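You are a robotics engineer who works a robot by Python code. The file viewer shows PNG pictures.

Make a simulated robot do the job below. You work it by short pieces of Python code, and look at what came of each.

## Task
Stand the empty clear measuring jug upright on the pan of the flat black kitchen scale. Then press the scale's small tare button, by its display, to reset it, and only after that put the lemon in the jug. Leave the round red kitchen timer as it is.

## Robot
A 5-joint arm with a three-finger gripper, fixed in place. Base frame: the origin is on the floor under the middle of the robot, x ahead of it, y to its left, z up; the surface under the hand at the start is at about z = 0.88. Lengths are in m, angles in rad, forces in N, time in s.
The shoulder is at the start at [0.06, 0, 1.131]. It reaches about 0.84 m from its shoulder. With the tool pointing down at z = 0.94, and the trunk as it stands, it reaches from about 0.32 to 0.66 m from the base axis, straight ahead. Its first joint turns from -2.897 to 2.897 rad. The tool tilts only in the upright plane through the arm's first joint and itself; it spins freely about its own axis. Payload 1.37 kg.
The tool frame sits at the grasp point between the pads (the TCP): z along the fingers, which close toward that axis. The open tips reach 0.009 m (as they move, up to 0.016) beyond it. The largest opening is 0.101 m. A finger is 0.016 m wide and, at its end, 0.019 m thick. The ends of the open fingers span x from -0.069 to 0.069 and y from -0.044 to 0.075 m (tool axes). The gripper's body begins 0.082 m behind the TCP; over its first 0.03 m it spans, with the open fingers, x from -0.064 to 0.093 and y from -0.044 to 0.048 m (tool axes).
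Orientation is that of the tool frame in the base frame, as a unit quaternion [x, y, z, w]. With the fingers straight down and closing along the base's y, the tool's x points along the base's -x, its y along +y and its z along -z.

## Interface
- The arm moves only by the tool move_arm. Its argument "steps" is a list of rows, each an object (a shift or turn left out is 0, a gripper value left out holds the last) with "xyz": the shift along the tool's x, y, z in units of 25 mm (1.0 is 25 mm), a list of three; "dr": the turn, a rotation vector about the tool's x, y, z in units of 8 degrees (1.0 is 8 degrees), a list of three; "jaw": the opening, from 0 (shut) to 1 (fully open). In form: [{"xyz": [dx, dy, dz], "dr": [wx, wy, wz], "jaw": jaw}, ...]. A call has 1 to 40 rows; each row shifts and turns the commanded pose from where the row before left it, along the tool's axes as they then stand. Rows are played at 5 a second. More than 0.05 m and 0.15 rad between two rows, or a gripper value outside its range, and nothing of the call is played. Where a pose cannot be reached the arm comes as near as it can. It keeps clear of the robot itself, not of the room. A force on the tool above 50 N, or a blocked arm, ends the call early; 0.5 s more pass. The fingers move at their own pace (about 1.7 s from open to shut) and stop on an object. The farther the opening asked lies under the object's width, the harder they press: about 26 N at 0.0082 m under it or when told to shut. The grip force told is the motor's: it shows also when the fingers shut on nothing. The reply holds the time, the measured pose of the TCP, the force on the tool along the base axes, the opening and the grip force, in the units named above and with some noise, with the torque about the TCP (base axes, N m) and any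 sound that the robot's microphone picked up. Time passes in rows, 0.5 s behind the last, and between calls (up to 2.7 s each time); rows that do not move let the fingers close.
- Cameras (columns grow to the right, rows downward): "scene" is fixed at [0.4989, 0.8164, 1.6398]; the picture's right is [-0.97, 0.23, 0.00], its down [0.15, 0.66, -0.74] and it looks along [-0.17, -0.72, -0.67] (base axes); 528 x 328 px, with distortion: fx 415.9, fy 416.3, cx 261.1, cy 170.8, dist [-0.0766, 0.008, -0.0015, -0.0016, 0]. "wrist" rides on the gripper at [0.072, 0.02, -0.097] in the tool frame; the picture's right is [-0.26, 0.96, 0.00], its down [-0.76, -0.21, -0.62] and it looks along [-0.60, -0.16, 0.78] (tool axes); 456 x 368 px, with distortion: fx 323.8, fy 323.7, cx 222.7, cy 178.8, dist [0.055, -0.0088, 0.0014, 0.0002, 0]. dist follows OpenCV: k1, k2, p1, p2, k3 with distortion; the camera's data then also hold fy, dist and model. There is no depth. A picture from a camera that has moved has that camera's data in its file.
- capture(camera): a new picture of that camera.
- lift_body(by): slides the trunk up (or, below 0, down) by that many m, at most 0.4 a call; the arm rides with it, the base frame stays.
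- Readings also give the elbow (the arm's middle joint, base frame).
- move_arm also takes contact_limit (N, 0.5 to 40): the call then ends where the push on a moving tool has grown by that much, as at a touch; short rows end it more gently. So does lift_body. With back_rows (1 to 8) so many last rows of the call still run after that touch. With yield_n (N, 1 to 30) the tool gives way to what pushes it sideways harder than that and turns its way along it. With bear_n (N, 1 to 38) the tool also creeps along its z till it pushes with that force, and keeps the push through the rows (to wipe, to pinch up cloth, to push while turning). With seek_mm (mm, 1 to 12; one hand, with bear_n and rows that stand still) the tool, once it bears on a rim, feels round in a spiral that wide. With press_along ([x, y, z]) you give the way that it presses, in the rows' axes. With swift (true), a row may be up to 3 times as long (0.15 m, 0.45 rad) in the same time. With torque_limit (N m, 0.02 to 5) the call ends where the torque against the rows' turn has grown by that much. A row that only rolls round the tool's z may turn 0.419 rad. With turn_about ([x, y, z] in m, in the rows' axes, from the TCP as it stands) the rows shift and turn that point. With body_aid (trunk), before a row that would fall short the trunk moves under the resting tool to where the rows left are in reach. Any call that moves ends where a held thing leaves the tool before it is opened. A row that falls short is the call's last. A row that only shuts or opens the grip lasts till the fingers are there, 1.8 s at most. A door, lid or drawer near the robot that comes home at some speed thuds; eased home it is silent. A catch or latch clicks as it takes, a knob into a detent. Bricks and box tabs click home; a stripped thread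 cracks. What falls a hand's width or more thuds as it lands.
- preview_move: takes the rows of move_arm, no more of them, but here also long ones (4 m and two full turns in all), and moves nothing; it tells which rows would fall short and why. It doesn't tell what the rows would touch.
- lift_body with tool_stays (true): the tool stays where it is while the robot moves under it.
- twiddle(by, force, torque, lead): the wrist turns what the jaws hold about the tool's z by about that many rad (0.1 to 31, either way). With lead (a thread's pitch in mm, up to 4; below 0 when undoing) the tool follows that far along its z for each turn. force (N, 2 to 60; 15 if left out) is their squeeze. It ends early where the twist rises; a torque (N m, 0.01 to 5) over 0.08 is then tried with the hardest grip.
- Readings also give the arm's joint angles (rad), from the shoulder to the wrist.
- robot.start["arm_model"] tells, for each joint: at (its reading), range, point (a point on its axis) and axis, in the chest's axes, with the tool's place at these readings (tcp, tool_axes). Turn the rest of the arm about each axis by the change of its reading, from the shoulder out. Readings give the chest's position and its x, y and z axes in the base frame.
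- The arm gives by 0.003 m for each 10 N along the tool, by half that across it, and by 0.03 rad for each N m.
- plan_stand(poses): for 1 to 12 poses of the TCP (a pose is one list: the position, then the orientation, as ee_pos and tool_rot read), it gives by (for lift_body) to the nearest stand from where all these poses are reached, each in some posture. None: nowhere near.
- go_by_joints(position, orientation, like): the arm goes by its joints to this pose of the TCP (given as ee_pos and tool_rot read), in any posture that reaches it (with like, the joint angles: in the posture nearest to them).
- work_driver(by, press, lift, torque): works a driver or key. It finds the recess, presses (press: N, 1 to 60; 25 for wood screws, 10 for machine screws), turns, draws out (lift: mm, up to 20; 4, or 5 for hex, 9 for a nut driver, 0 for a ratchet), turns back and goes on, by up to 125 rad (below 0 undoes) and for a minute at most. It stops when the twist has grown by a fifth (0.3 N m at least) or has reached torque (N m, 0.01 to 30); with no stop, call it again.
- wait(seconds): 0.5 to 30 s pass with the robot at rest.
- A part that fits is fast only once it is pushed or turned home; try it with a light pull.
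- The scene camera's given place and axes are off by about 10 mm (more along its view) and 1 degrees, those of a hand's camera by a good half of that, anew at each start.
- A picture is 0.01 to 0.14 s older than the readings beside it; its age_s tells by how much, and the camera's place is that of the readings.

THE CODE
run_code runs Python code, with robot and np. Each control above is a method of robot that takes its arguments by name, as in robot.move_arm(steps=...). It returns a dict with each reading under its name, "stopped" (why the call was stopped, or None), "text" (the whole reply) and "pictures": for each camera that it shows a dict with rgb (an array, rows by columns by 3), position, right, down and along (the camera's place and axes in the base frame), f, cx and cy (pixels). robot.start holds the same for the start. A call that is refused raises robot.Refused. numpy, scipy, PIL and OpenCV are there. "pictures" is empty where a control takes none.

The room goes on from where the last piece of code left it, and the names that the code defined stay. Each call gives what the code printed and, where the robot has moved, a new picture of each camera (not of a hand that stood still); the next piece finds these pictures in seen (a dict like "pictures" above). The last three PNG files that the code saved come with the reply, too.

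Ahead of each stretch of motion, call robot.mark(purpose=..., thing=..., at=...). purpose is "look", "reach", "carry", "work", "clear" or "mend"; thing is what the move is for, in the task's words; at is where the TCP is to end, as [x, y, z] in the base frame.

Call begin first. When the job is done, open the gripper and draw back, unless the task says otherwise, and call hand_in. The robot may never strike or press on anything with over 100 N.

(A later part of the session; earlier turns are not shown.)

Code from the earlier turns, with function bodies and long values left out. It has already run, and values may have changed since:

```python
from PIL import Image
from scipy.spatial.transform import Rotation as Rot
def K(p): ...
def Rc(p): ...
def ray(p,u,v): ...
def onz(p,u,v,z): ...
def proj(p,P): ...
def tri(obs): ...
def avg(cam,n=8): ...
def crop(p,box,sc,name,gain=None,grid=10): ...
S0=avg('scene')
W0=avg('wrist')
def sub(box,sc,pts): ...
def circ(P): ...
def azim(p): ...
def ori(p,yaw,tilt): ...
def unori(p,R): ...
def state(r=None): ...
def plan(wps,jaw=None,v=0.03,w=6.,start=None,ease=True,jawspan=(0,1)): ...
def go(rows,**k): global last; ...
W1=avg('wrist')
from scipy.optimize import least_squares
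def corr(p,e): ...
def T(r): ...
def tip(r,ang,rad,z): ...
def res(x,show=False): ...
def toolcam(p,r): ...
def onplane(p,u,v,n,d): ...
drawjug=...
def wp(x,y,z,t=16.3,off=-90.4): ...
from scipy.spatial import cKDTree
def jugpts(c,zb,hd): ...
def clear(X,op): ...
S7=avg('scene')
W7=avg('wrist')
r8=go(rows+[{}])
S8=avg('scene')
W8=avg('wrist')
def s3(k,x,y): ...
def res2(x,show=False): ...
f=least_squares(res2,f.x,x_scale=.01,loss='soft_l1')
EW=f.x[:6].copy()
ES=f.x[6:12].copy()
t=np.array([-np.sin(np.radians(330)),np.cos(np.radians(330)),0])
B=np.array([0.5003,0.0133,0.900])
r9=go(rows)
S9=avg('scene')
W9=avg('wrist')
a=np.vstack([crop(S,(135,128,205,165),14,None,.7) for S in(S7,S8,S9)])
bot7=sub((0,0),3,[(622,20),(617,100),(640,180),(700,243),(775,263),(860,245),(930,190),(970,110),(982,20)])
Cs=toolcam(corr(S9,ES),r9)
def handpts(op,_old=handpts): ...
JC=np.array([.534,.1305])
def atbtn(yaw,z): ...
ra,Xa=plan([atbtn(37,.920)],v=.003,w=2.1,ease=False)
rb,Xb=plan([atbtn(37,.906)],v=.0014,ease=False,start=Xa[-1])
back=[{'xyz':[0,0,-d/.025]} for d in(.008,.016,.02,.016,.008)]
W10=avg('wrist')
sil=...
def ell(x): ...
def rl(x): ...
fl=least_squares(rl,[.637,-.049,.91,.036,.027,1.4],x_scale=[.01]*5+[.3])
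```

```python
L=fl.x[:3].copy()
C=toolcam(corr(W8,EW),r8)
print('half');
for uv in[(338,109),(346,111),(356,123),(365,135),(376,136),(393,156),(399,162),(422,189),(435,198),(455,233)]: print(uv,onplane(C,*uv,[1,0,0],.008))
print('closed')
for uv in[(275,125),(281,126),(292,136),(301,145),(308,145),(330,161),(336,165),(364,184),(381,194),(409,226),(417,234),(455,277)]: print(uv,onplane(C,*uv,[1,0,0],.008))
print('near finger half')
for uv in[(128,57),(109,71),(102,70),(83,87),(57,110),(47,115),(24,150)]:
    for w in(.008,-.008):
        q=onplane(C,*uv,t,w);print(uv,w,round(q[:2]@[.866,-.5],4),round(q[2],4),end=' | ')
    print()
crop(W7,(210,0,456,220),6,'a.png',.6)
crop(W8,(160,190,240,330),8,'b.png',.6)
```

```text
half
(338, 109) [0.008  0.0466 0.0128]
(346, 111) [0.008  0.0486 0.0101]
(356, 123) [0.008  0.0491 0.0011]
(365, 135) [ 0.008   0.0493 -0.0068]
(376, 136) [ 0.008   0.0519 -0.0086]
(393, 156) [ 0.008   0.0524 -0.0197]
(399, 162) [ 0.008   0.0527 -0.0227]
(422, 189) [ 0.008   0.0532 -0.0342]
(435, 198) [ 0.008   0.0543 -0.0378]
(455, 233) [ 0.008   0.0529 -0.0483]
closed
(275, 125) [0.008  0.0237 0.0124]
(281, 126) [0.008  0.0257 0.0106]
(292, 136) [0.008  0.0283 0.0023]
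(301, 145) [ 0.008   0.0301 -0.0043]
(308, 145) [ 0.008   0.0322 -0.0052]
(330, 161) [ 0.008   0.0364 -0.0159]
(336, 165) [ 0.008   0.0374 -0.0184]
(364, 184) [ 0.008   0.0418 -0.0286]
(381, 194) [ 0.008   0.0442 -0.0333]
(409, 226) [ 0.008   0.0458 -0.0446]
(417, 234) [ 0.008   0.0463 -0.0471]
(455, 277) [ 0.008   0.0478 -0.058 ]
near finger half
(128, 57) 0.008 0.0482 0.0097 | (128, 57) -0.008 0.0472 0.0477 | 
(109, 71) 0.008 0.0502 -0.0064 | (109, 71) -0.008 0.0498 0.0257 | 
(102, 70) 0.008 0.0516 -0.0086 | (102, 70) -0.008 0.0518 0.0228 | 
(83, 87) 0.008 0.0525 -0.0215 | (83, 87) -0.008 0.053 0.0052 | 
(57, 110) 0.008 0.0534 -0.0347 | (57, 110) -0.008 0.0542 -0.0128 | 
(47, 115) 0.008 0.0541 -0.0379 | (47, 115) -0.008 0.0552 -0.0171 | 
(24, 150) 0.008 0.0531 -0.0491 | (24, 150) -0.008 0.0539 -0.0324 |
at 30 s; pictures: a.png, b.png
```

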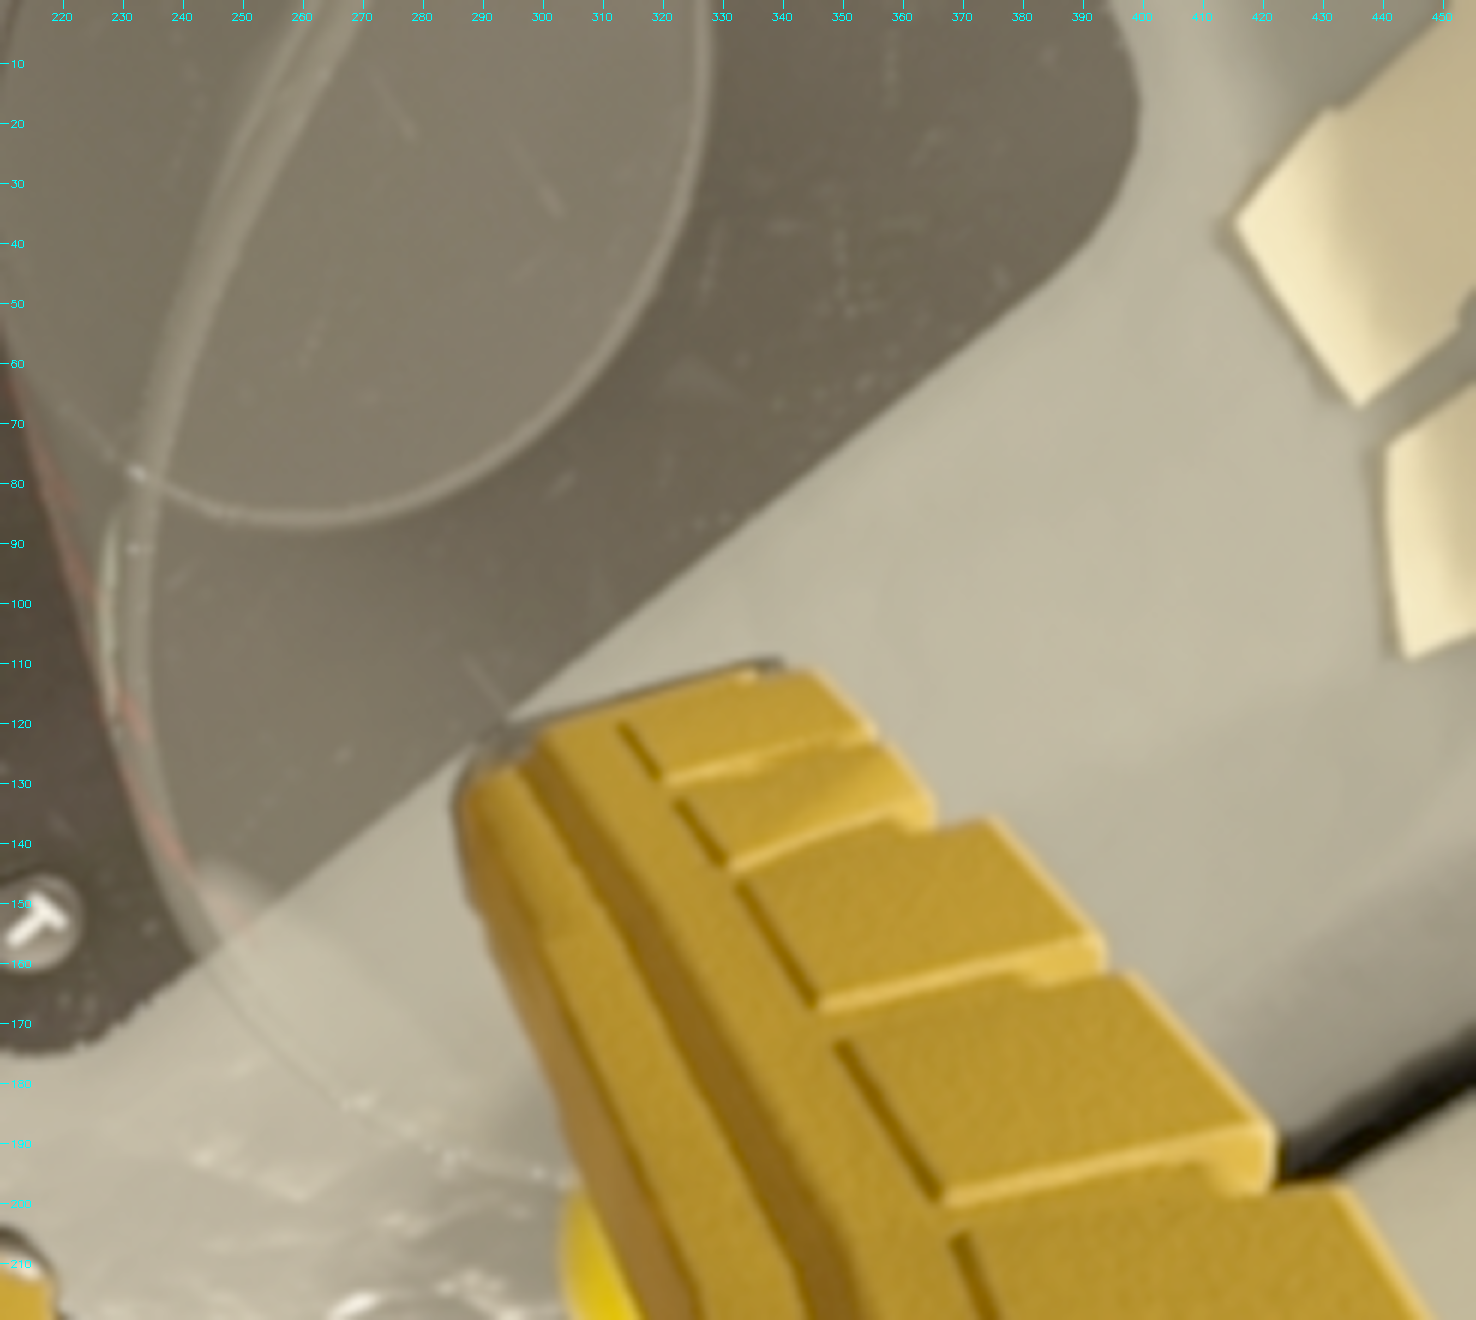

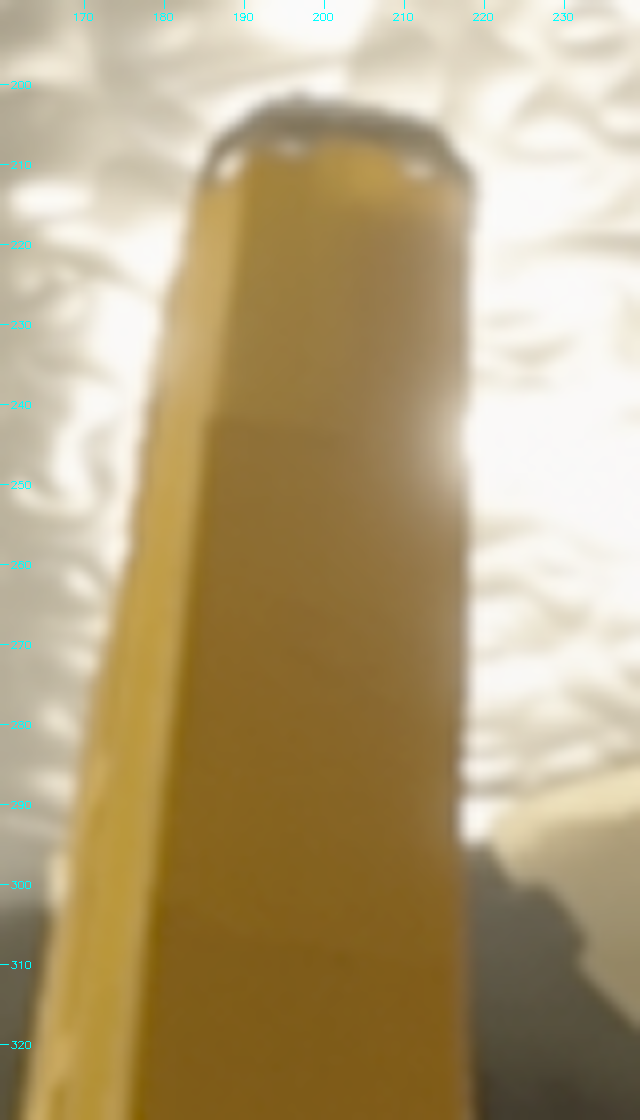

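```python
rows,X=plan([[0.56,-0.052,0.982,28,0],[0.612,-0.052,0.98,17,0],[0.6342,-0.0488,0.968,13,0]],jaw=0.85,v=0.02,w=6,jawspan=(0.15,1))
cl=clear(X,.084);print(np.c_[X,cl]);pv=robot.preview_move(steps=rows)['text'];print(pv)
if 'every row' in pv and cl.min()>.015:
    robot.mark(purpose='reach',thing='lemon',at=[0.6342,-0.0488,0.937])
    r11=go(rows)
    S11=avg('scene');W11=avg('wrist')
    crop(W11,(0,0,456,368),3,'a.png',.7,grid=20);crop(S11,(80,80,200,200),8,'b.png',.7)
```

```text
[[ 0.5218 -0.0224  0.9812 36.8336  0.3619  0.0285]
 [ 0.526  -0.0278  0.9814 35.8105  0.2956  0.0301]
 [ 0.5349 -0.0381  0.9818 33.7015  0.1703  0.0332]
 [ 0.5493 -0.0493  0.982  30.3862  0.0329  0.0361]
 [ 0.5651 -0.052   0.982  26.8702  0.      0.0367]
 [ 0.5831 -0.052   0.9816 22.9312  0.      0.0253]
 [ 0.6018 -0.052   0.9807 19.0197  0.      0.0297]
 [ 0.6188 -0.0516  0.9782 15.7237  0.      0.0357]
 [ 0.6292 -0.0498  0.9717 13.8581  0.      0.039 ]
 [ 0.6342 -0.0488  0.968  13.      0.      0.0416]]
every row is in reach
clock: 32.3
ee_pos: [0.6386, -0.0465, 0.9667]
tool_rot: [-0.114, 0.994, 0.0, -0.002]
contact_force: [1.1, -0.9, 0.0]
moment: [0.01, 0.0, 0.0]
opening: 0.0835
grip_force: 1.5
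joint angles: [0.082, 1.115, 0.0, 0.756, 0.0, 1.272, -0.311]
elbow: [0.3769, -0.025, 1.2455]
joints allow a turn about the tool's z of: [3.316, -2.618]
trunk travel left (down, up): [-0.53, 0.06]
chest position: [0.0006, 0.0001, 1.1295]
chest axes: [[1.0, 0.0, -0.0007], [0.0, 1.0, -0.0006], [0.0007, 0.0006, 1.0]]
state [ 0.6386 -0.0465  0.9667 13.085  -0.2247]
at 32 s; pictures: scene, wrist, a.png, b.png
```

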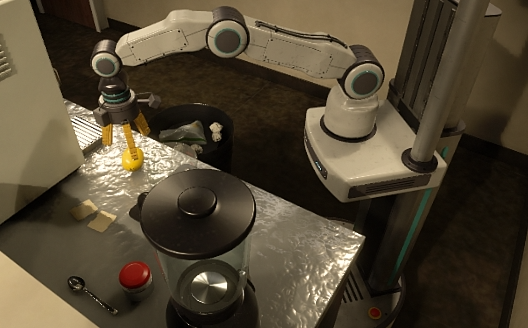

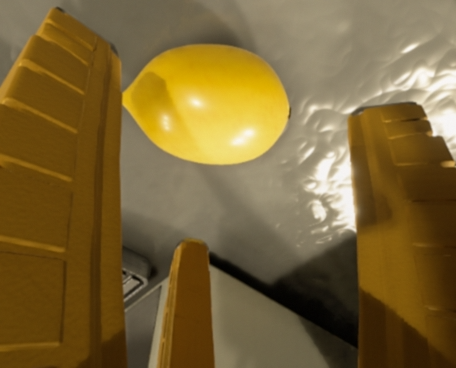

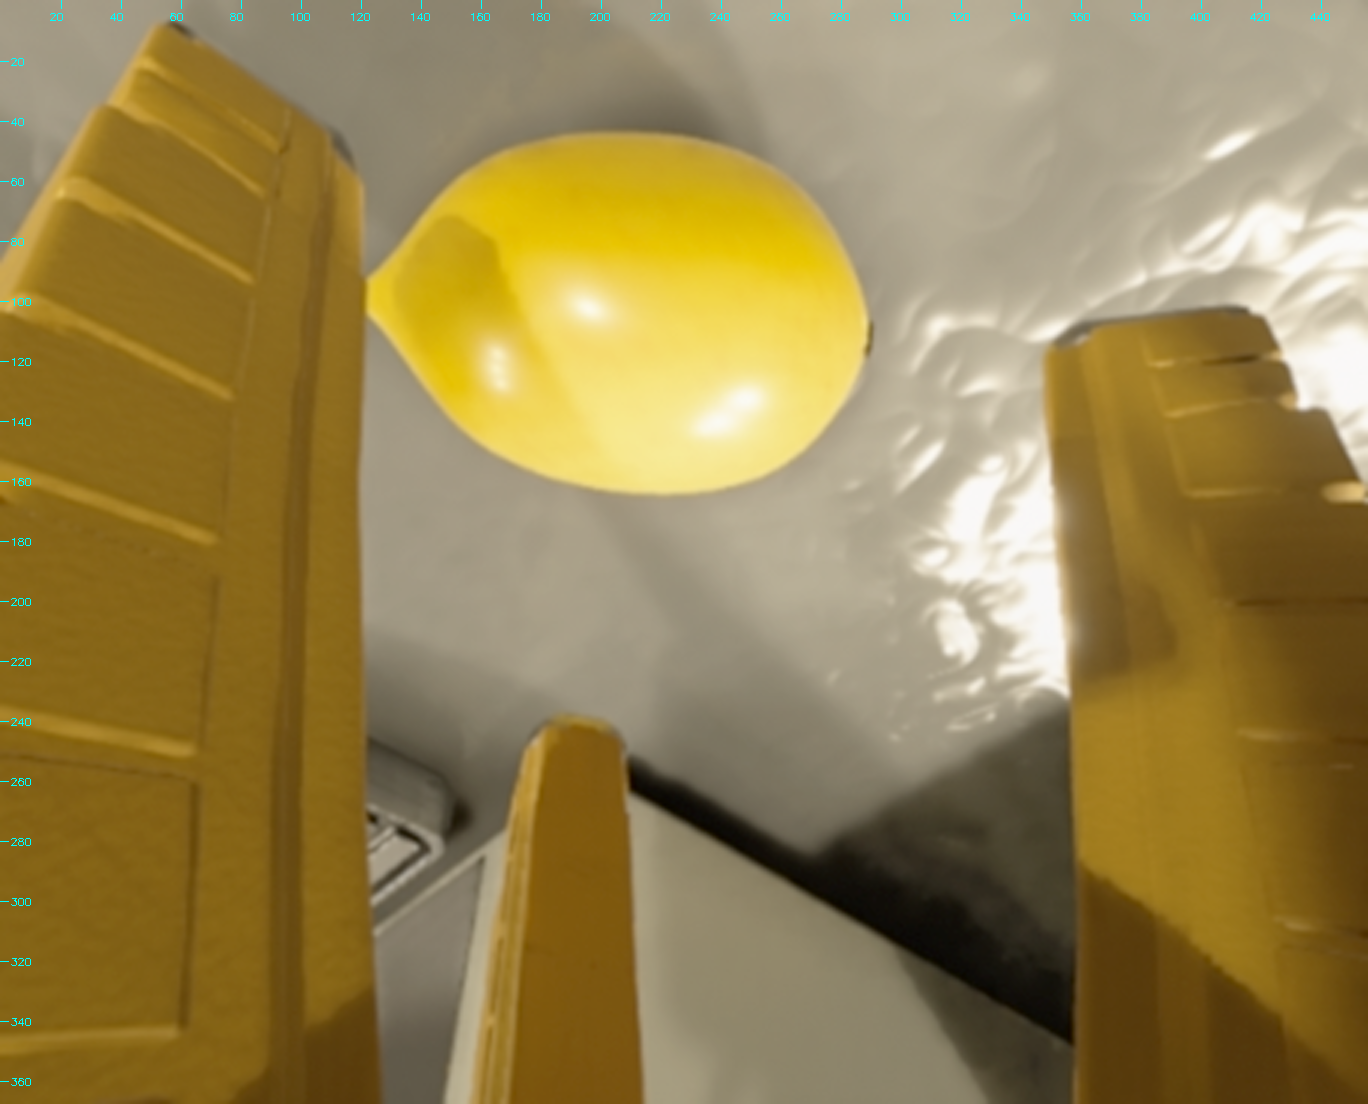

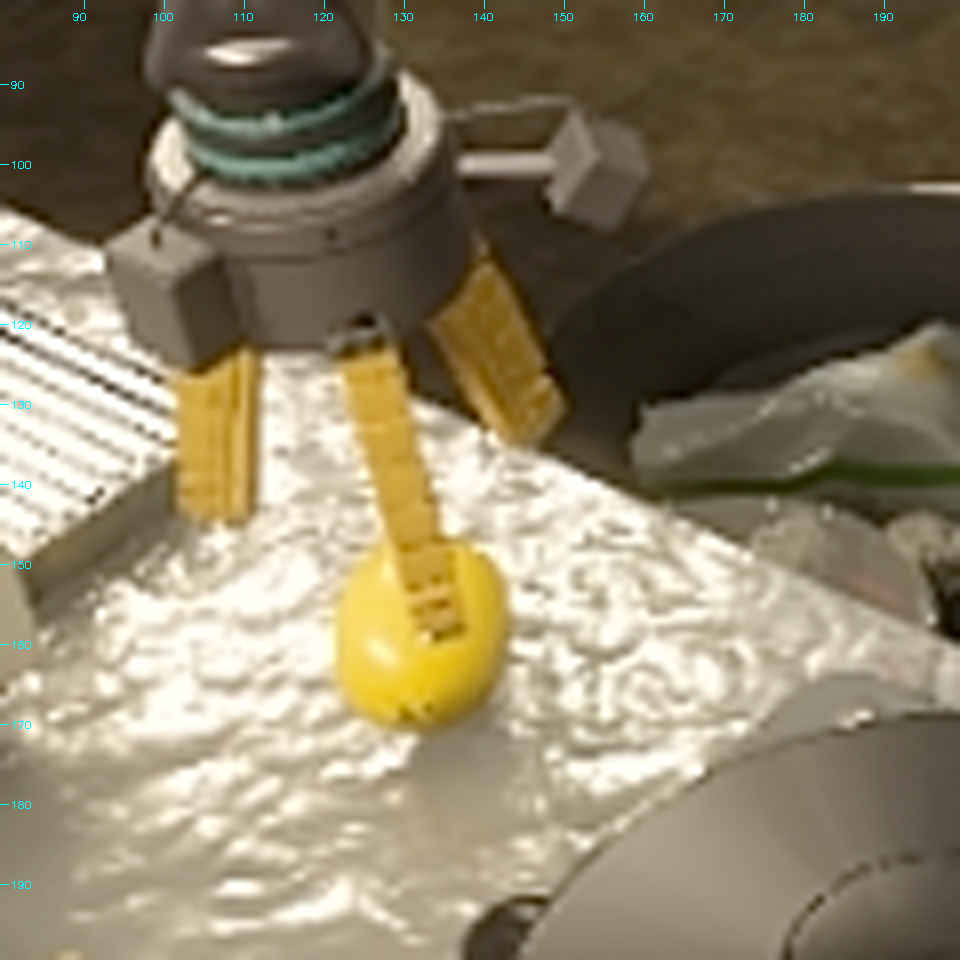

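```python
sil.append((W11,sub((0,0),3,[(430,210),(480,163),(550,137),(625,131),(700,138),(770,168),(820,215),(855,280),(866,340),(850,390),(810,445),(750,481),(665,495),(580,485),(500,456),(440,410)])*2))
fl=least_squares(rl,fl.x,x_scale=[.01]*5+[.3]);print(fl.x,np.degrees(fl.x[5]),np.array(rl(fl.x)).round(1))
C=toolcam(corr(W11,EW),r11)
for uv in[(348,117),(361,108),(414,102),(421,105),(432,131),(441,137),(455,160)]: print(uv,onplane(C,*uv,[1,0,0],.008),onplane(C,*uv,[1,0,0],.003))
```

```text
[ 0.6366 -0.0505  0.9123  0.0384  0.0292  1.3843] 79.31320372333576 [ 0.1  0.  -0.1  0.1 -0.4  0.3  0.8  1.   0.6  0.1 -0.2 -0.6 -0.2 -0.7
 -0.6 -0.2  0.5  0.5  0.8  1.2  1.4  0.8  0.9  0.3  0.1 -0.4  0.4 -1.1
 -1.1 -0.3  0.5  0.7 -0.6 -1.2 -1.4 -1.2 -0.4 -0.5 -0.2  0.2  0.6  0.2
 -0.2  0.2 -0.3 -0.7  0.8  1.1 -0.1 -0.9  0.  -0.5  0.3  0.5 -0.7 -1.2
  0.1  1.  -0.2  0.2 -0.3 -0.7  0.8  1.1 -0.1 -0.9  0.  -0.5  0.3  0.5
 -0.7 -1.2  0.1  1. ]
(348, 117) [0.008  0.0485 0.0064] [0.003  0.0508 0.0145]
(361, 108) [0.008  0.054  0.0103] [0.003  0.0568 0.0187]
(414, 102) [0.008  0.0694 0.006 ] [0.003  0.0734 0.0141]
(421, 105) [0.008  0.0703 0.0032] [0.003  0.0743 0.0111]
(432, 131) [ 0.008   0.0664 -0.0119] [ 0.003   0.0702 -0.0052]
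(441, 137) [ 0.008   0.067  -0.0156] [ 0.003   0.0708 -0.0092]
(455, 160) [ 0.008   0.065  -0.0262] [ 0.003   0.0687 -0.0207]
at 32 s; pictures: none, as the robot has not moved
```

```python
L=fl.x[:3].copy()
CMD=np.array([0.638,-0.0461,0.9672,13.05,-0.2])
tgt=[0.6330,-0.0498,0.9355,19,0]
rows,X=plan([tgt],v=0.011,w=4,start=CMD);CMD=X[-1]
r12=go(rows+[{},{'jaw':0.54},{},{},{}])
S12=avg('scene');W12=avg('wrist')
crop(W12,(0,0,456,368),3,'a.png',.7,grid=20);crop(S12,(80,80,200,200),8,'b.png',.7)
```

```text
clock: 35.3
ee_pos: [0.6326, -0.0524, 0.9377]
tool_rot: [-0.164, 0.986, -0.001, 0.001]
contact_force: [0.0, 0.2, -0.3]
mean force: [0.07, -0.05, -0.17]
moment: [0.02, -0.01, 0.01]
opening: 0.054
grip_force: 2.9
joint angles: [0.091, 1.115, 0.0, 0.874, 0.0, 1.15, -0.424]
elbow: [0.3772, -0.0286, 1.2476]
joints allow a turn about the tool's z of: [3.316, -2.443]
trunk travel left (down, up): [-0.53, 0.06]
chest position: [0.0004, 0.0001, 1.1295]
chest axes: [[1.0, 0.0, -0.0005], [0.0, 1.0, -0.0006], [0.0005, 0.0006, 1.0]]
state [ 0.6326 -0.0524  0.9377 18.887   0.14  ]
at 35 s; pictures: scene, wrist, a.png, b.png
```

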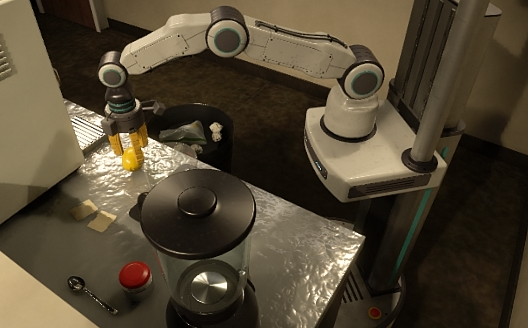

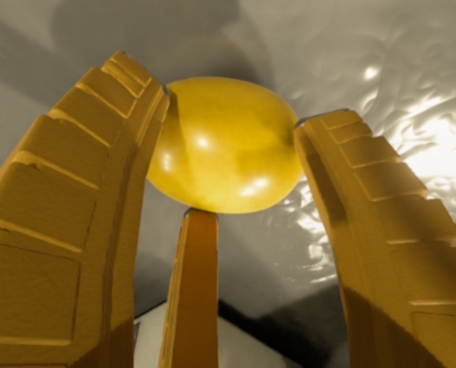

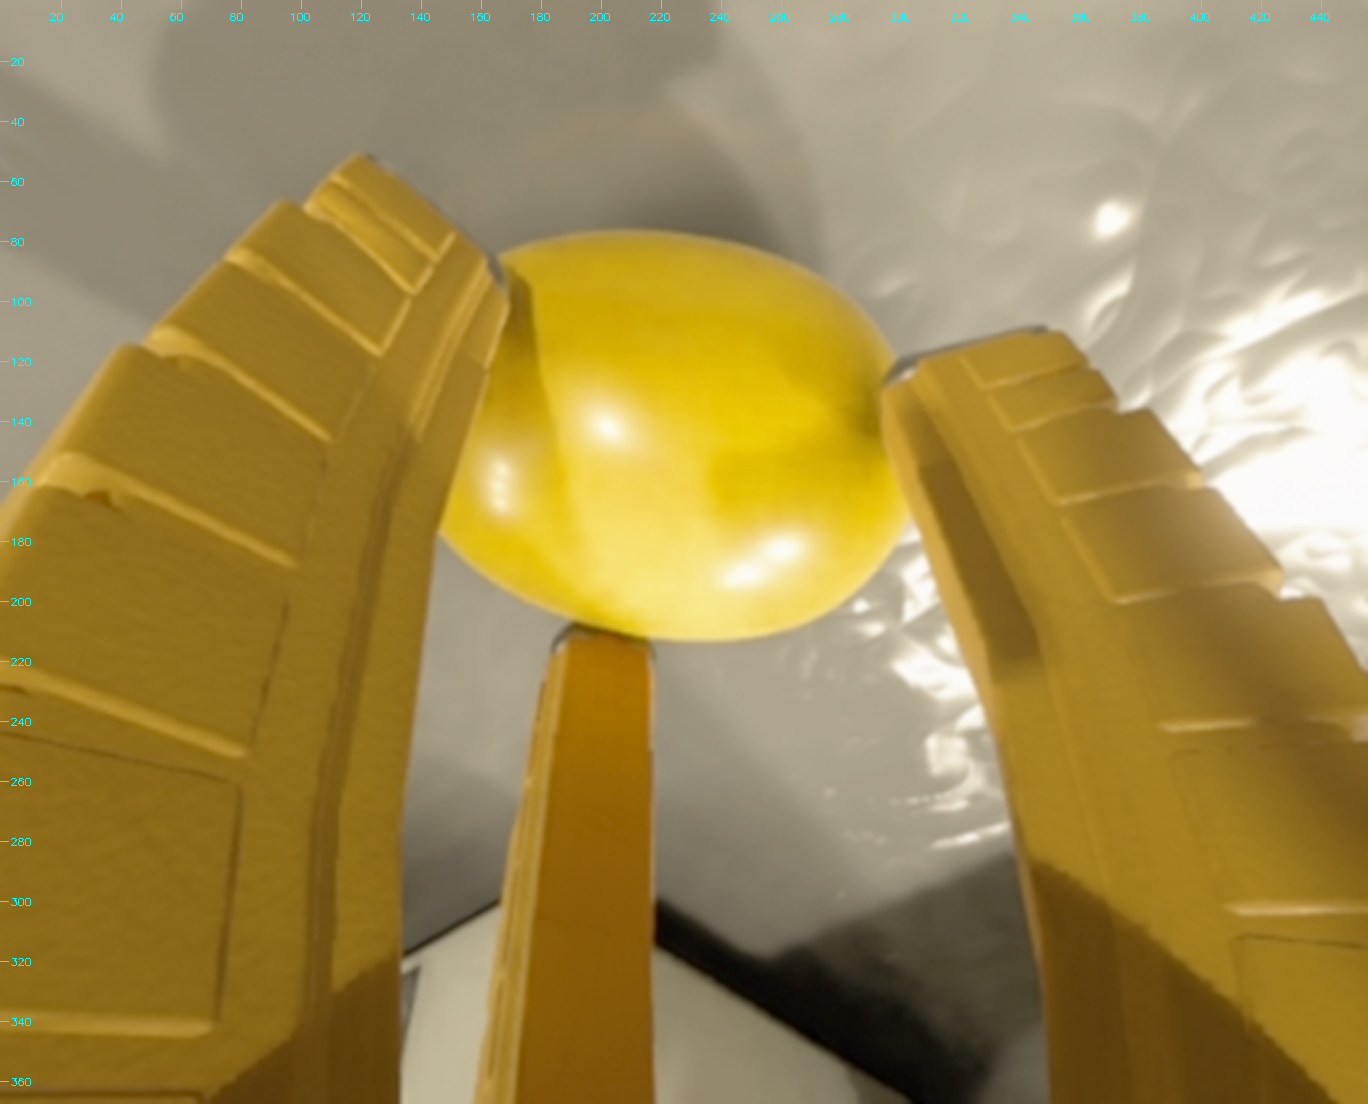

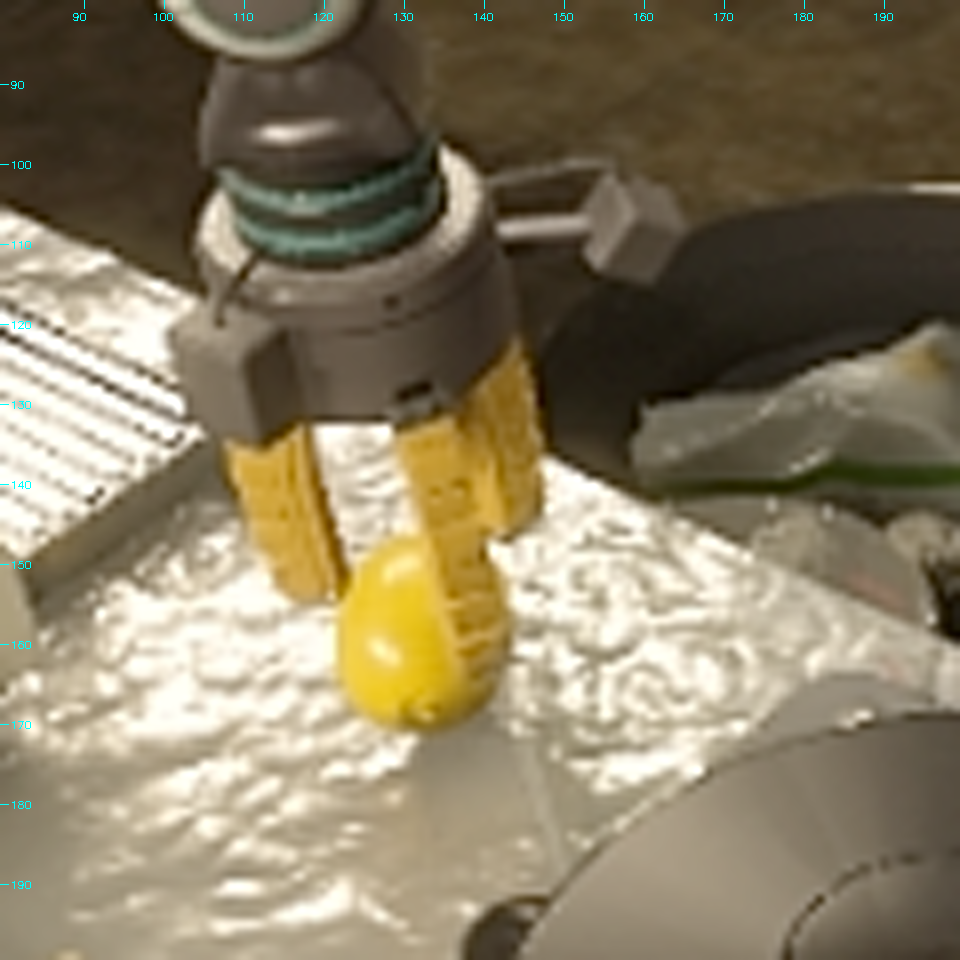

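```python
def fitlem(W,r,P,x0,show=True):
    C=toolcam(corr(W,EW),r)
    def rr(y):
        x=np.r_[y[:3],fl.x[3:5],y[3]];M=ell(x);o=[]
        for uv in P:
            a,d=ray(C,*uv);a=M@(a-x[:3]);d=M@d;d/=np.linalg.norm(d);o.append((np.linalg.norm(a-d*(a@d))-1)*70)
        return o
    g=least_squares(rr,x0,x_scale=[.01]*3+[.3]);print(g.x,np.degrees(g.x[3]),np.std(g.fun));return g.x
P12=sub((0,0),3,[(510,252),(560,237),(625,230),(700,238),(770,257),(840,294),(885,342),(905,535),(870,580),(820,618),(760,637),(700,642),(620,630),(540,604),(480,570),(445,538)])
fitlem(W12,r12,P12,[0,0,.025,2.1])
P,R=T(r12);print(R.T@(L-P))
C=toolcam(corr(W12,EW),r12)
for uv,x in[((294,130),.003),((307,118),.008),((347,108),.008),((355,110),.008)]: print(uv,onplane(C,*uv,[1,0,0],x))
crop(W12,(130,60,340,240),6,'a.png',.9)
```

```text
[-0.0039  0.0002  0.0271  2.076 ] 118.94559008280773 0.7384199786506089
[-0.0044  0.0006  0.0255]
(294, 130) [0.003  0.0307 0.0157]
(307, 118) [0.008  0.0357 0.0136]
(347, 108) [0.008  0.0501 0.0139]
(355, 110) [0.008  0.052  0.0112]
at 35 s; pictures: a.png
```

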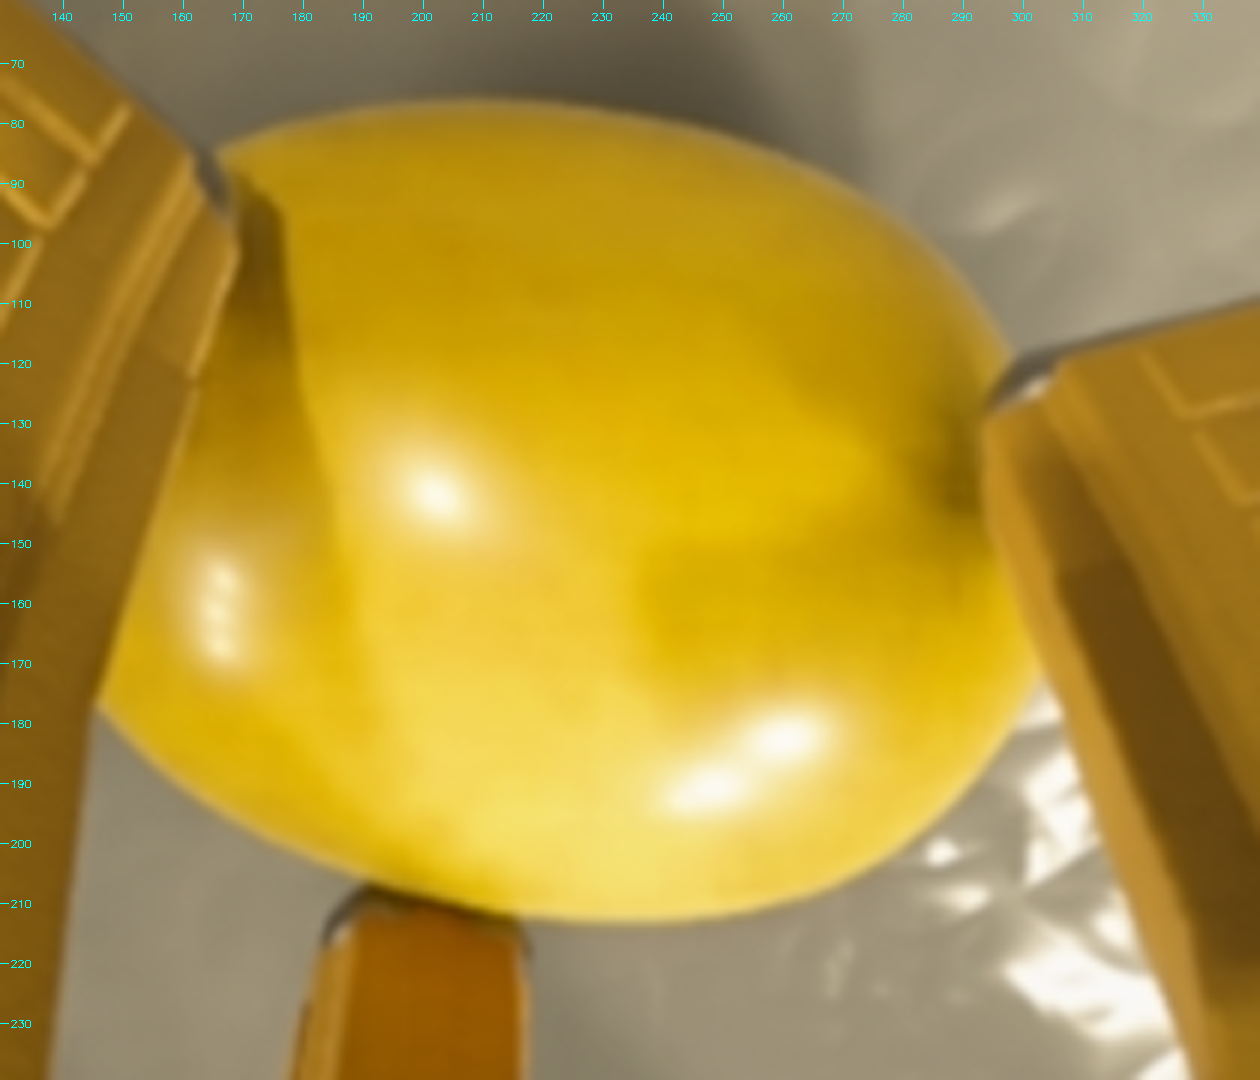

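```python
tgt=CMD.copy();tgt[2]-=0.0035
rows,X=plan([tgt],v=0.002,start=CMD,ease=False);CMD=X[-1]
r13=go(rows+[{},{'jaw':0.45},{},{},{}])
W13=avg('wrist')
crop(W13,(130,60,340,240),6,'a.png',.9)
```

```text
clock: 37.4
ee_pos: [0.6324, -0.0519, 0.936]
tool_rot: [-0.164, 0.986, -0.001, 0.002]
contact_force: [1.6, -0.4, 4.0]
mean force: [1.06, -0.32, 2.71]
moment: [-0.03, -0.1, 0.0]
opening: 0.0463
grip_force: 10.6
joint angles: [0.091, 1.119, 0.0, 0.874, 0.0, 1.143, -0.422]
elbow: [0.3775, -0.0288, 1.2468]
joints allow a turn about the tool's z of: [3.316, -2.443]
trunk travel left (down, up): [-0.53, 0.06]
chest position: [0.0003, 0.0001, 1.1296]
chest axes: [[1.0, 0.0, -0.0004], [0.0, 1.0, -0.0005], [0.0004, 0.0005, 1.0]]
state [ 0.6324 -0.0519  0.936  18.8871  0.2508]
at 37 s; pictures: scene, wrist, a.png
```

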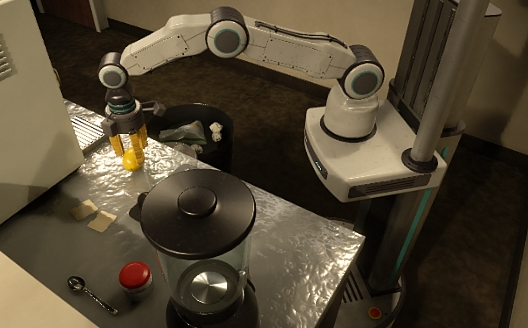

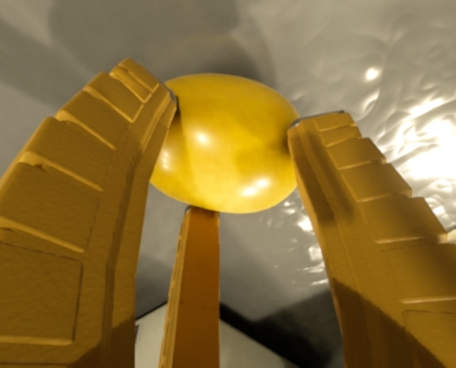

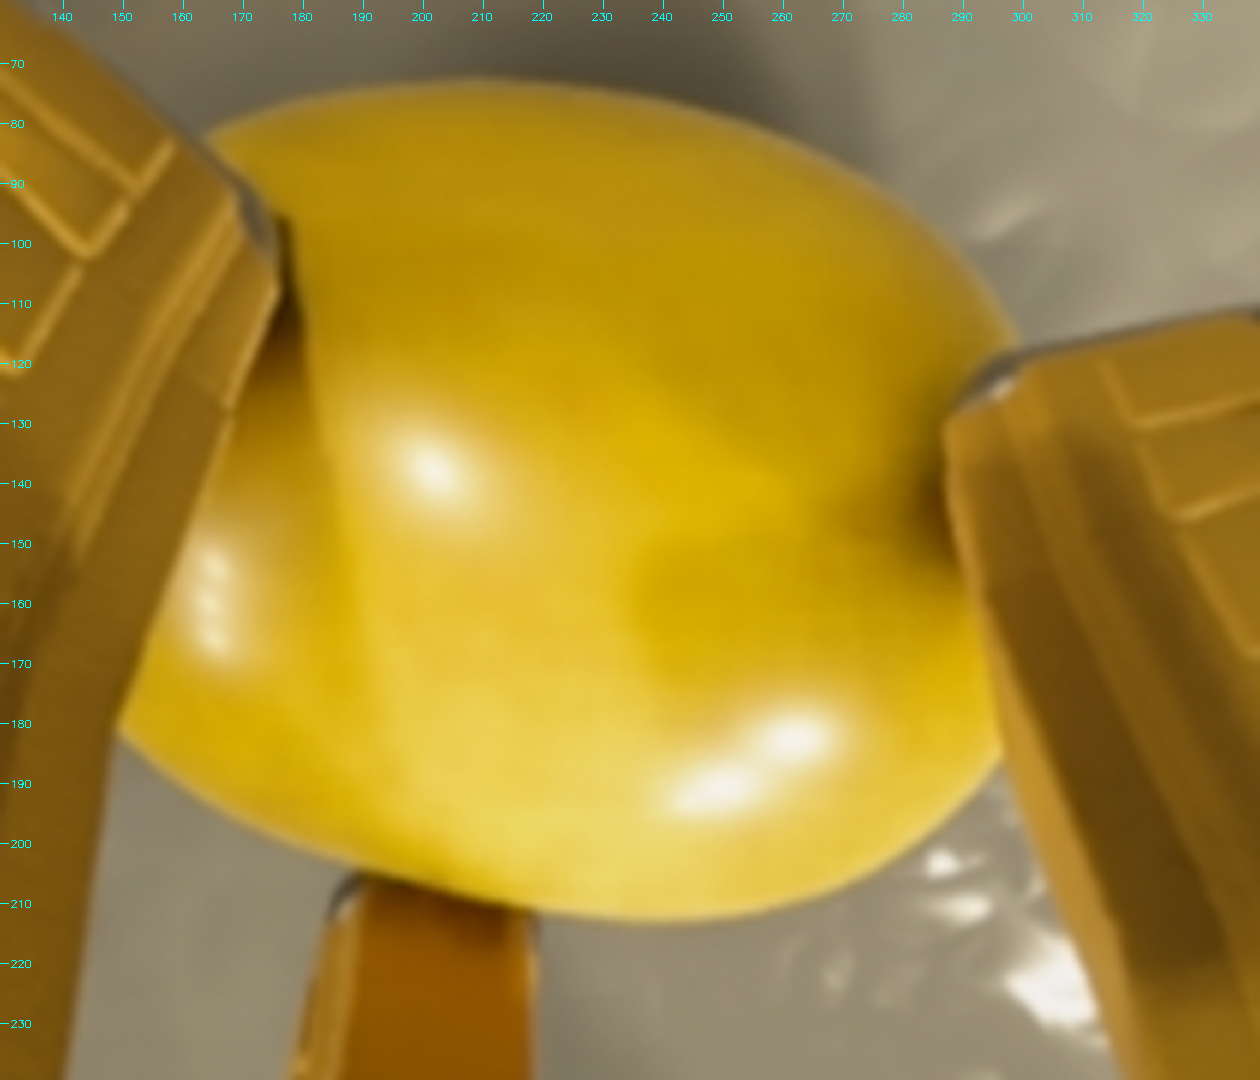

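```python
tgt=CMD.copy();tgt[2]-=0.0048
rows,X=plan([tgt],v=0.0025,start=CMD,ease=False);CMD=X[-1]
robot.mark(purpose='mend',thing='lemon',at=[0.633,-0.051,0.9295])
r14=go([{'jaw':0.63}]+rows+[{},{'jaw':0.46},{},{},{}])
W14=avg('wrist')
crop(W14,(130,60,340,240),6,'a.png',.9)
```

```text
clock: 40.4
ee_pos: [0.6318, -0.0514, 0.9271]
tool_rot: [-0.165, 0.986, -0.001, 0.002]
contact_force: [0.1, 0.3, 1.0]
mean force: [0.13, 0.2, 0.77]
moment: [0.05, -0.06, 0.01]
opening: 0.0496
grip_force: 16.6
joint angles: [0.089, 1.126, 0.0, 0.885, 0.0, 1.127, -0.422]
elbow: [0.3799, -0.0301, 1.2456]
joints allow a turn about the tool's z of: [3.316, -2.443]
trunk travel left (down, up): [-0.53, 0.06]
chest position: [0.0004, 0.0002, 1.1295]
chest axes: [[1.0, 0.0, -0.0005], [0.0, 1.0, -0.0006], [0.0005, 0.0006, 1.0]]
state [ 0.6318 -0.0514  0.9271 19.0001  0.2508]
at 40 s; pictures: scene, wrist, a.png
```

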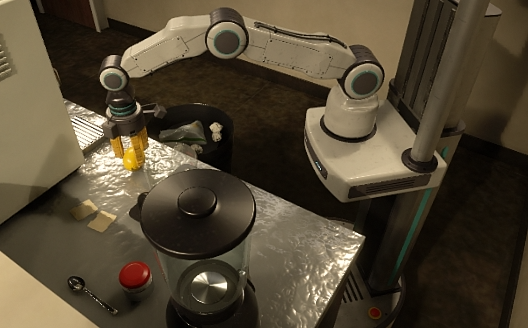

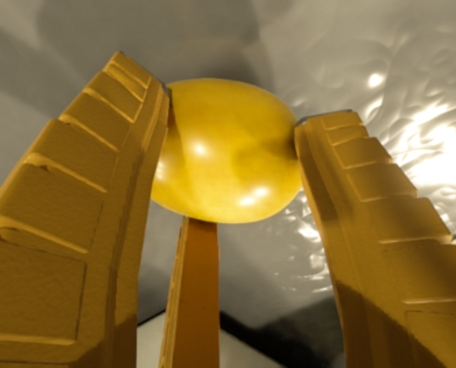

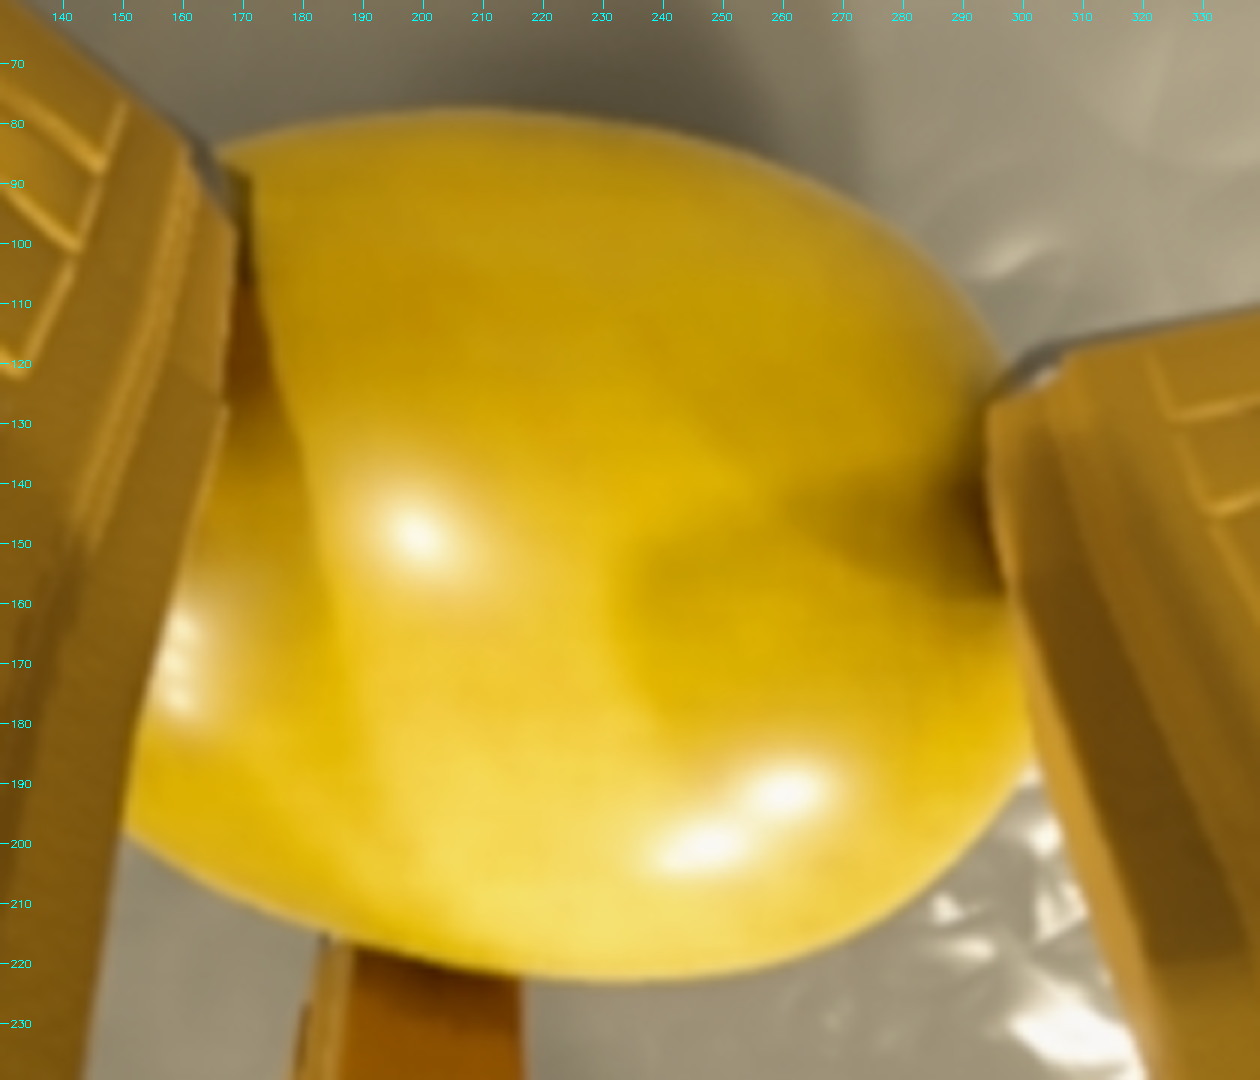

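```python
P14=sub((130,60),6,[(230,152),(320,122),(400,110),(470,106),(600,118),(720,148),(850,202),(940,275),(1000,350),(1025,780),(950,865),(860,930),(750,968),(620,982),(500,972),(370,945),(230,895),(135,840)])
x14=fitlem(W14,r14,P14,[0,0,.02,2.1])
tgt=CMD.copy();tgt[2]+=0.025;tgt[0]-=0.003
rows,X=plan([tgt],v=0.008,start=CMD);CMD=X[-1]
robot.mark(purpose='carry',thing='lemon',at=[0.534,0.1305,1.01])
r15=go(rows+[{},{}])
W15=avg('wrist');S15=avg('scene')
crop(W15,(130,60,340,240),6,'a.png',.9);crop(S15,(80,80,200,200),8,'b.png',.7)
```

```text
[-0.0017  0.0007  0.0163  2.0486] 117.37782462981873 0.6452387325912051
clock: 42.2
ee_pos: [0.629, -0.0515, 0.9527]
tool_rot: [-0.165, 0.986, -0.001, 0.001]
contact_force: [0.7, 0.0, -1.1]
mean force: [0.2, -0.05, -0.91]
moment: [-0.01, 0.04, -0.03]
opening: 0.0491
grip_force: 16.3
joint angles: [0.091, 1.082, 0.0, 0.887, 0.0, 1.169, -0.424]
elbow: [0.3734, -0.0314, 1.2573]
joints allow a turn about the tool's z of: [3.316, -2.443]
trunk travel left (down, up): [-0.53, 0.06]
chest position: [0.0005, 0.0001, 1.1295]
chest axes: [[1.0, 0.0, -0.0006], [0.0, 1.0, -0.0006], [0.0006, 0.0006, 1.0]]
state [ 0.629  -0.0515  0.9527 19.0001  0.1399]
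at 42 s; pictures: scene, wrist, a.png, b.png
```

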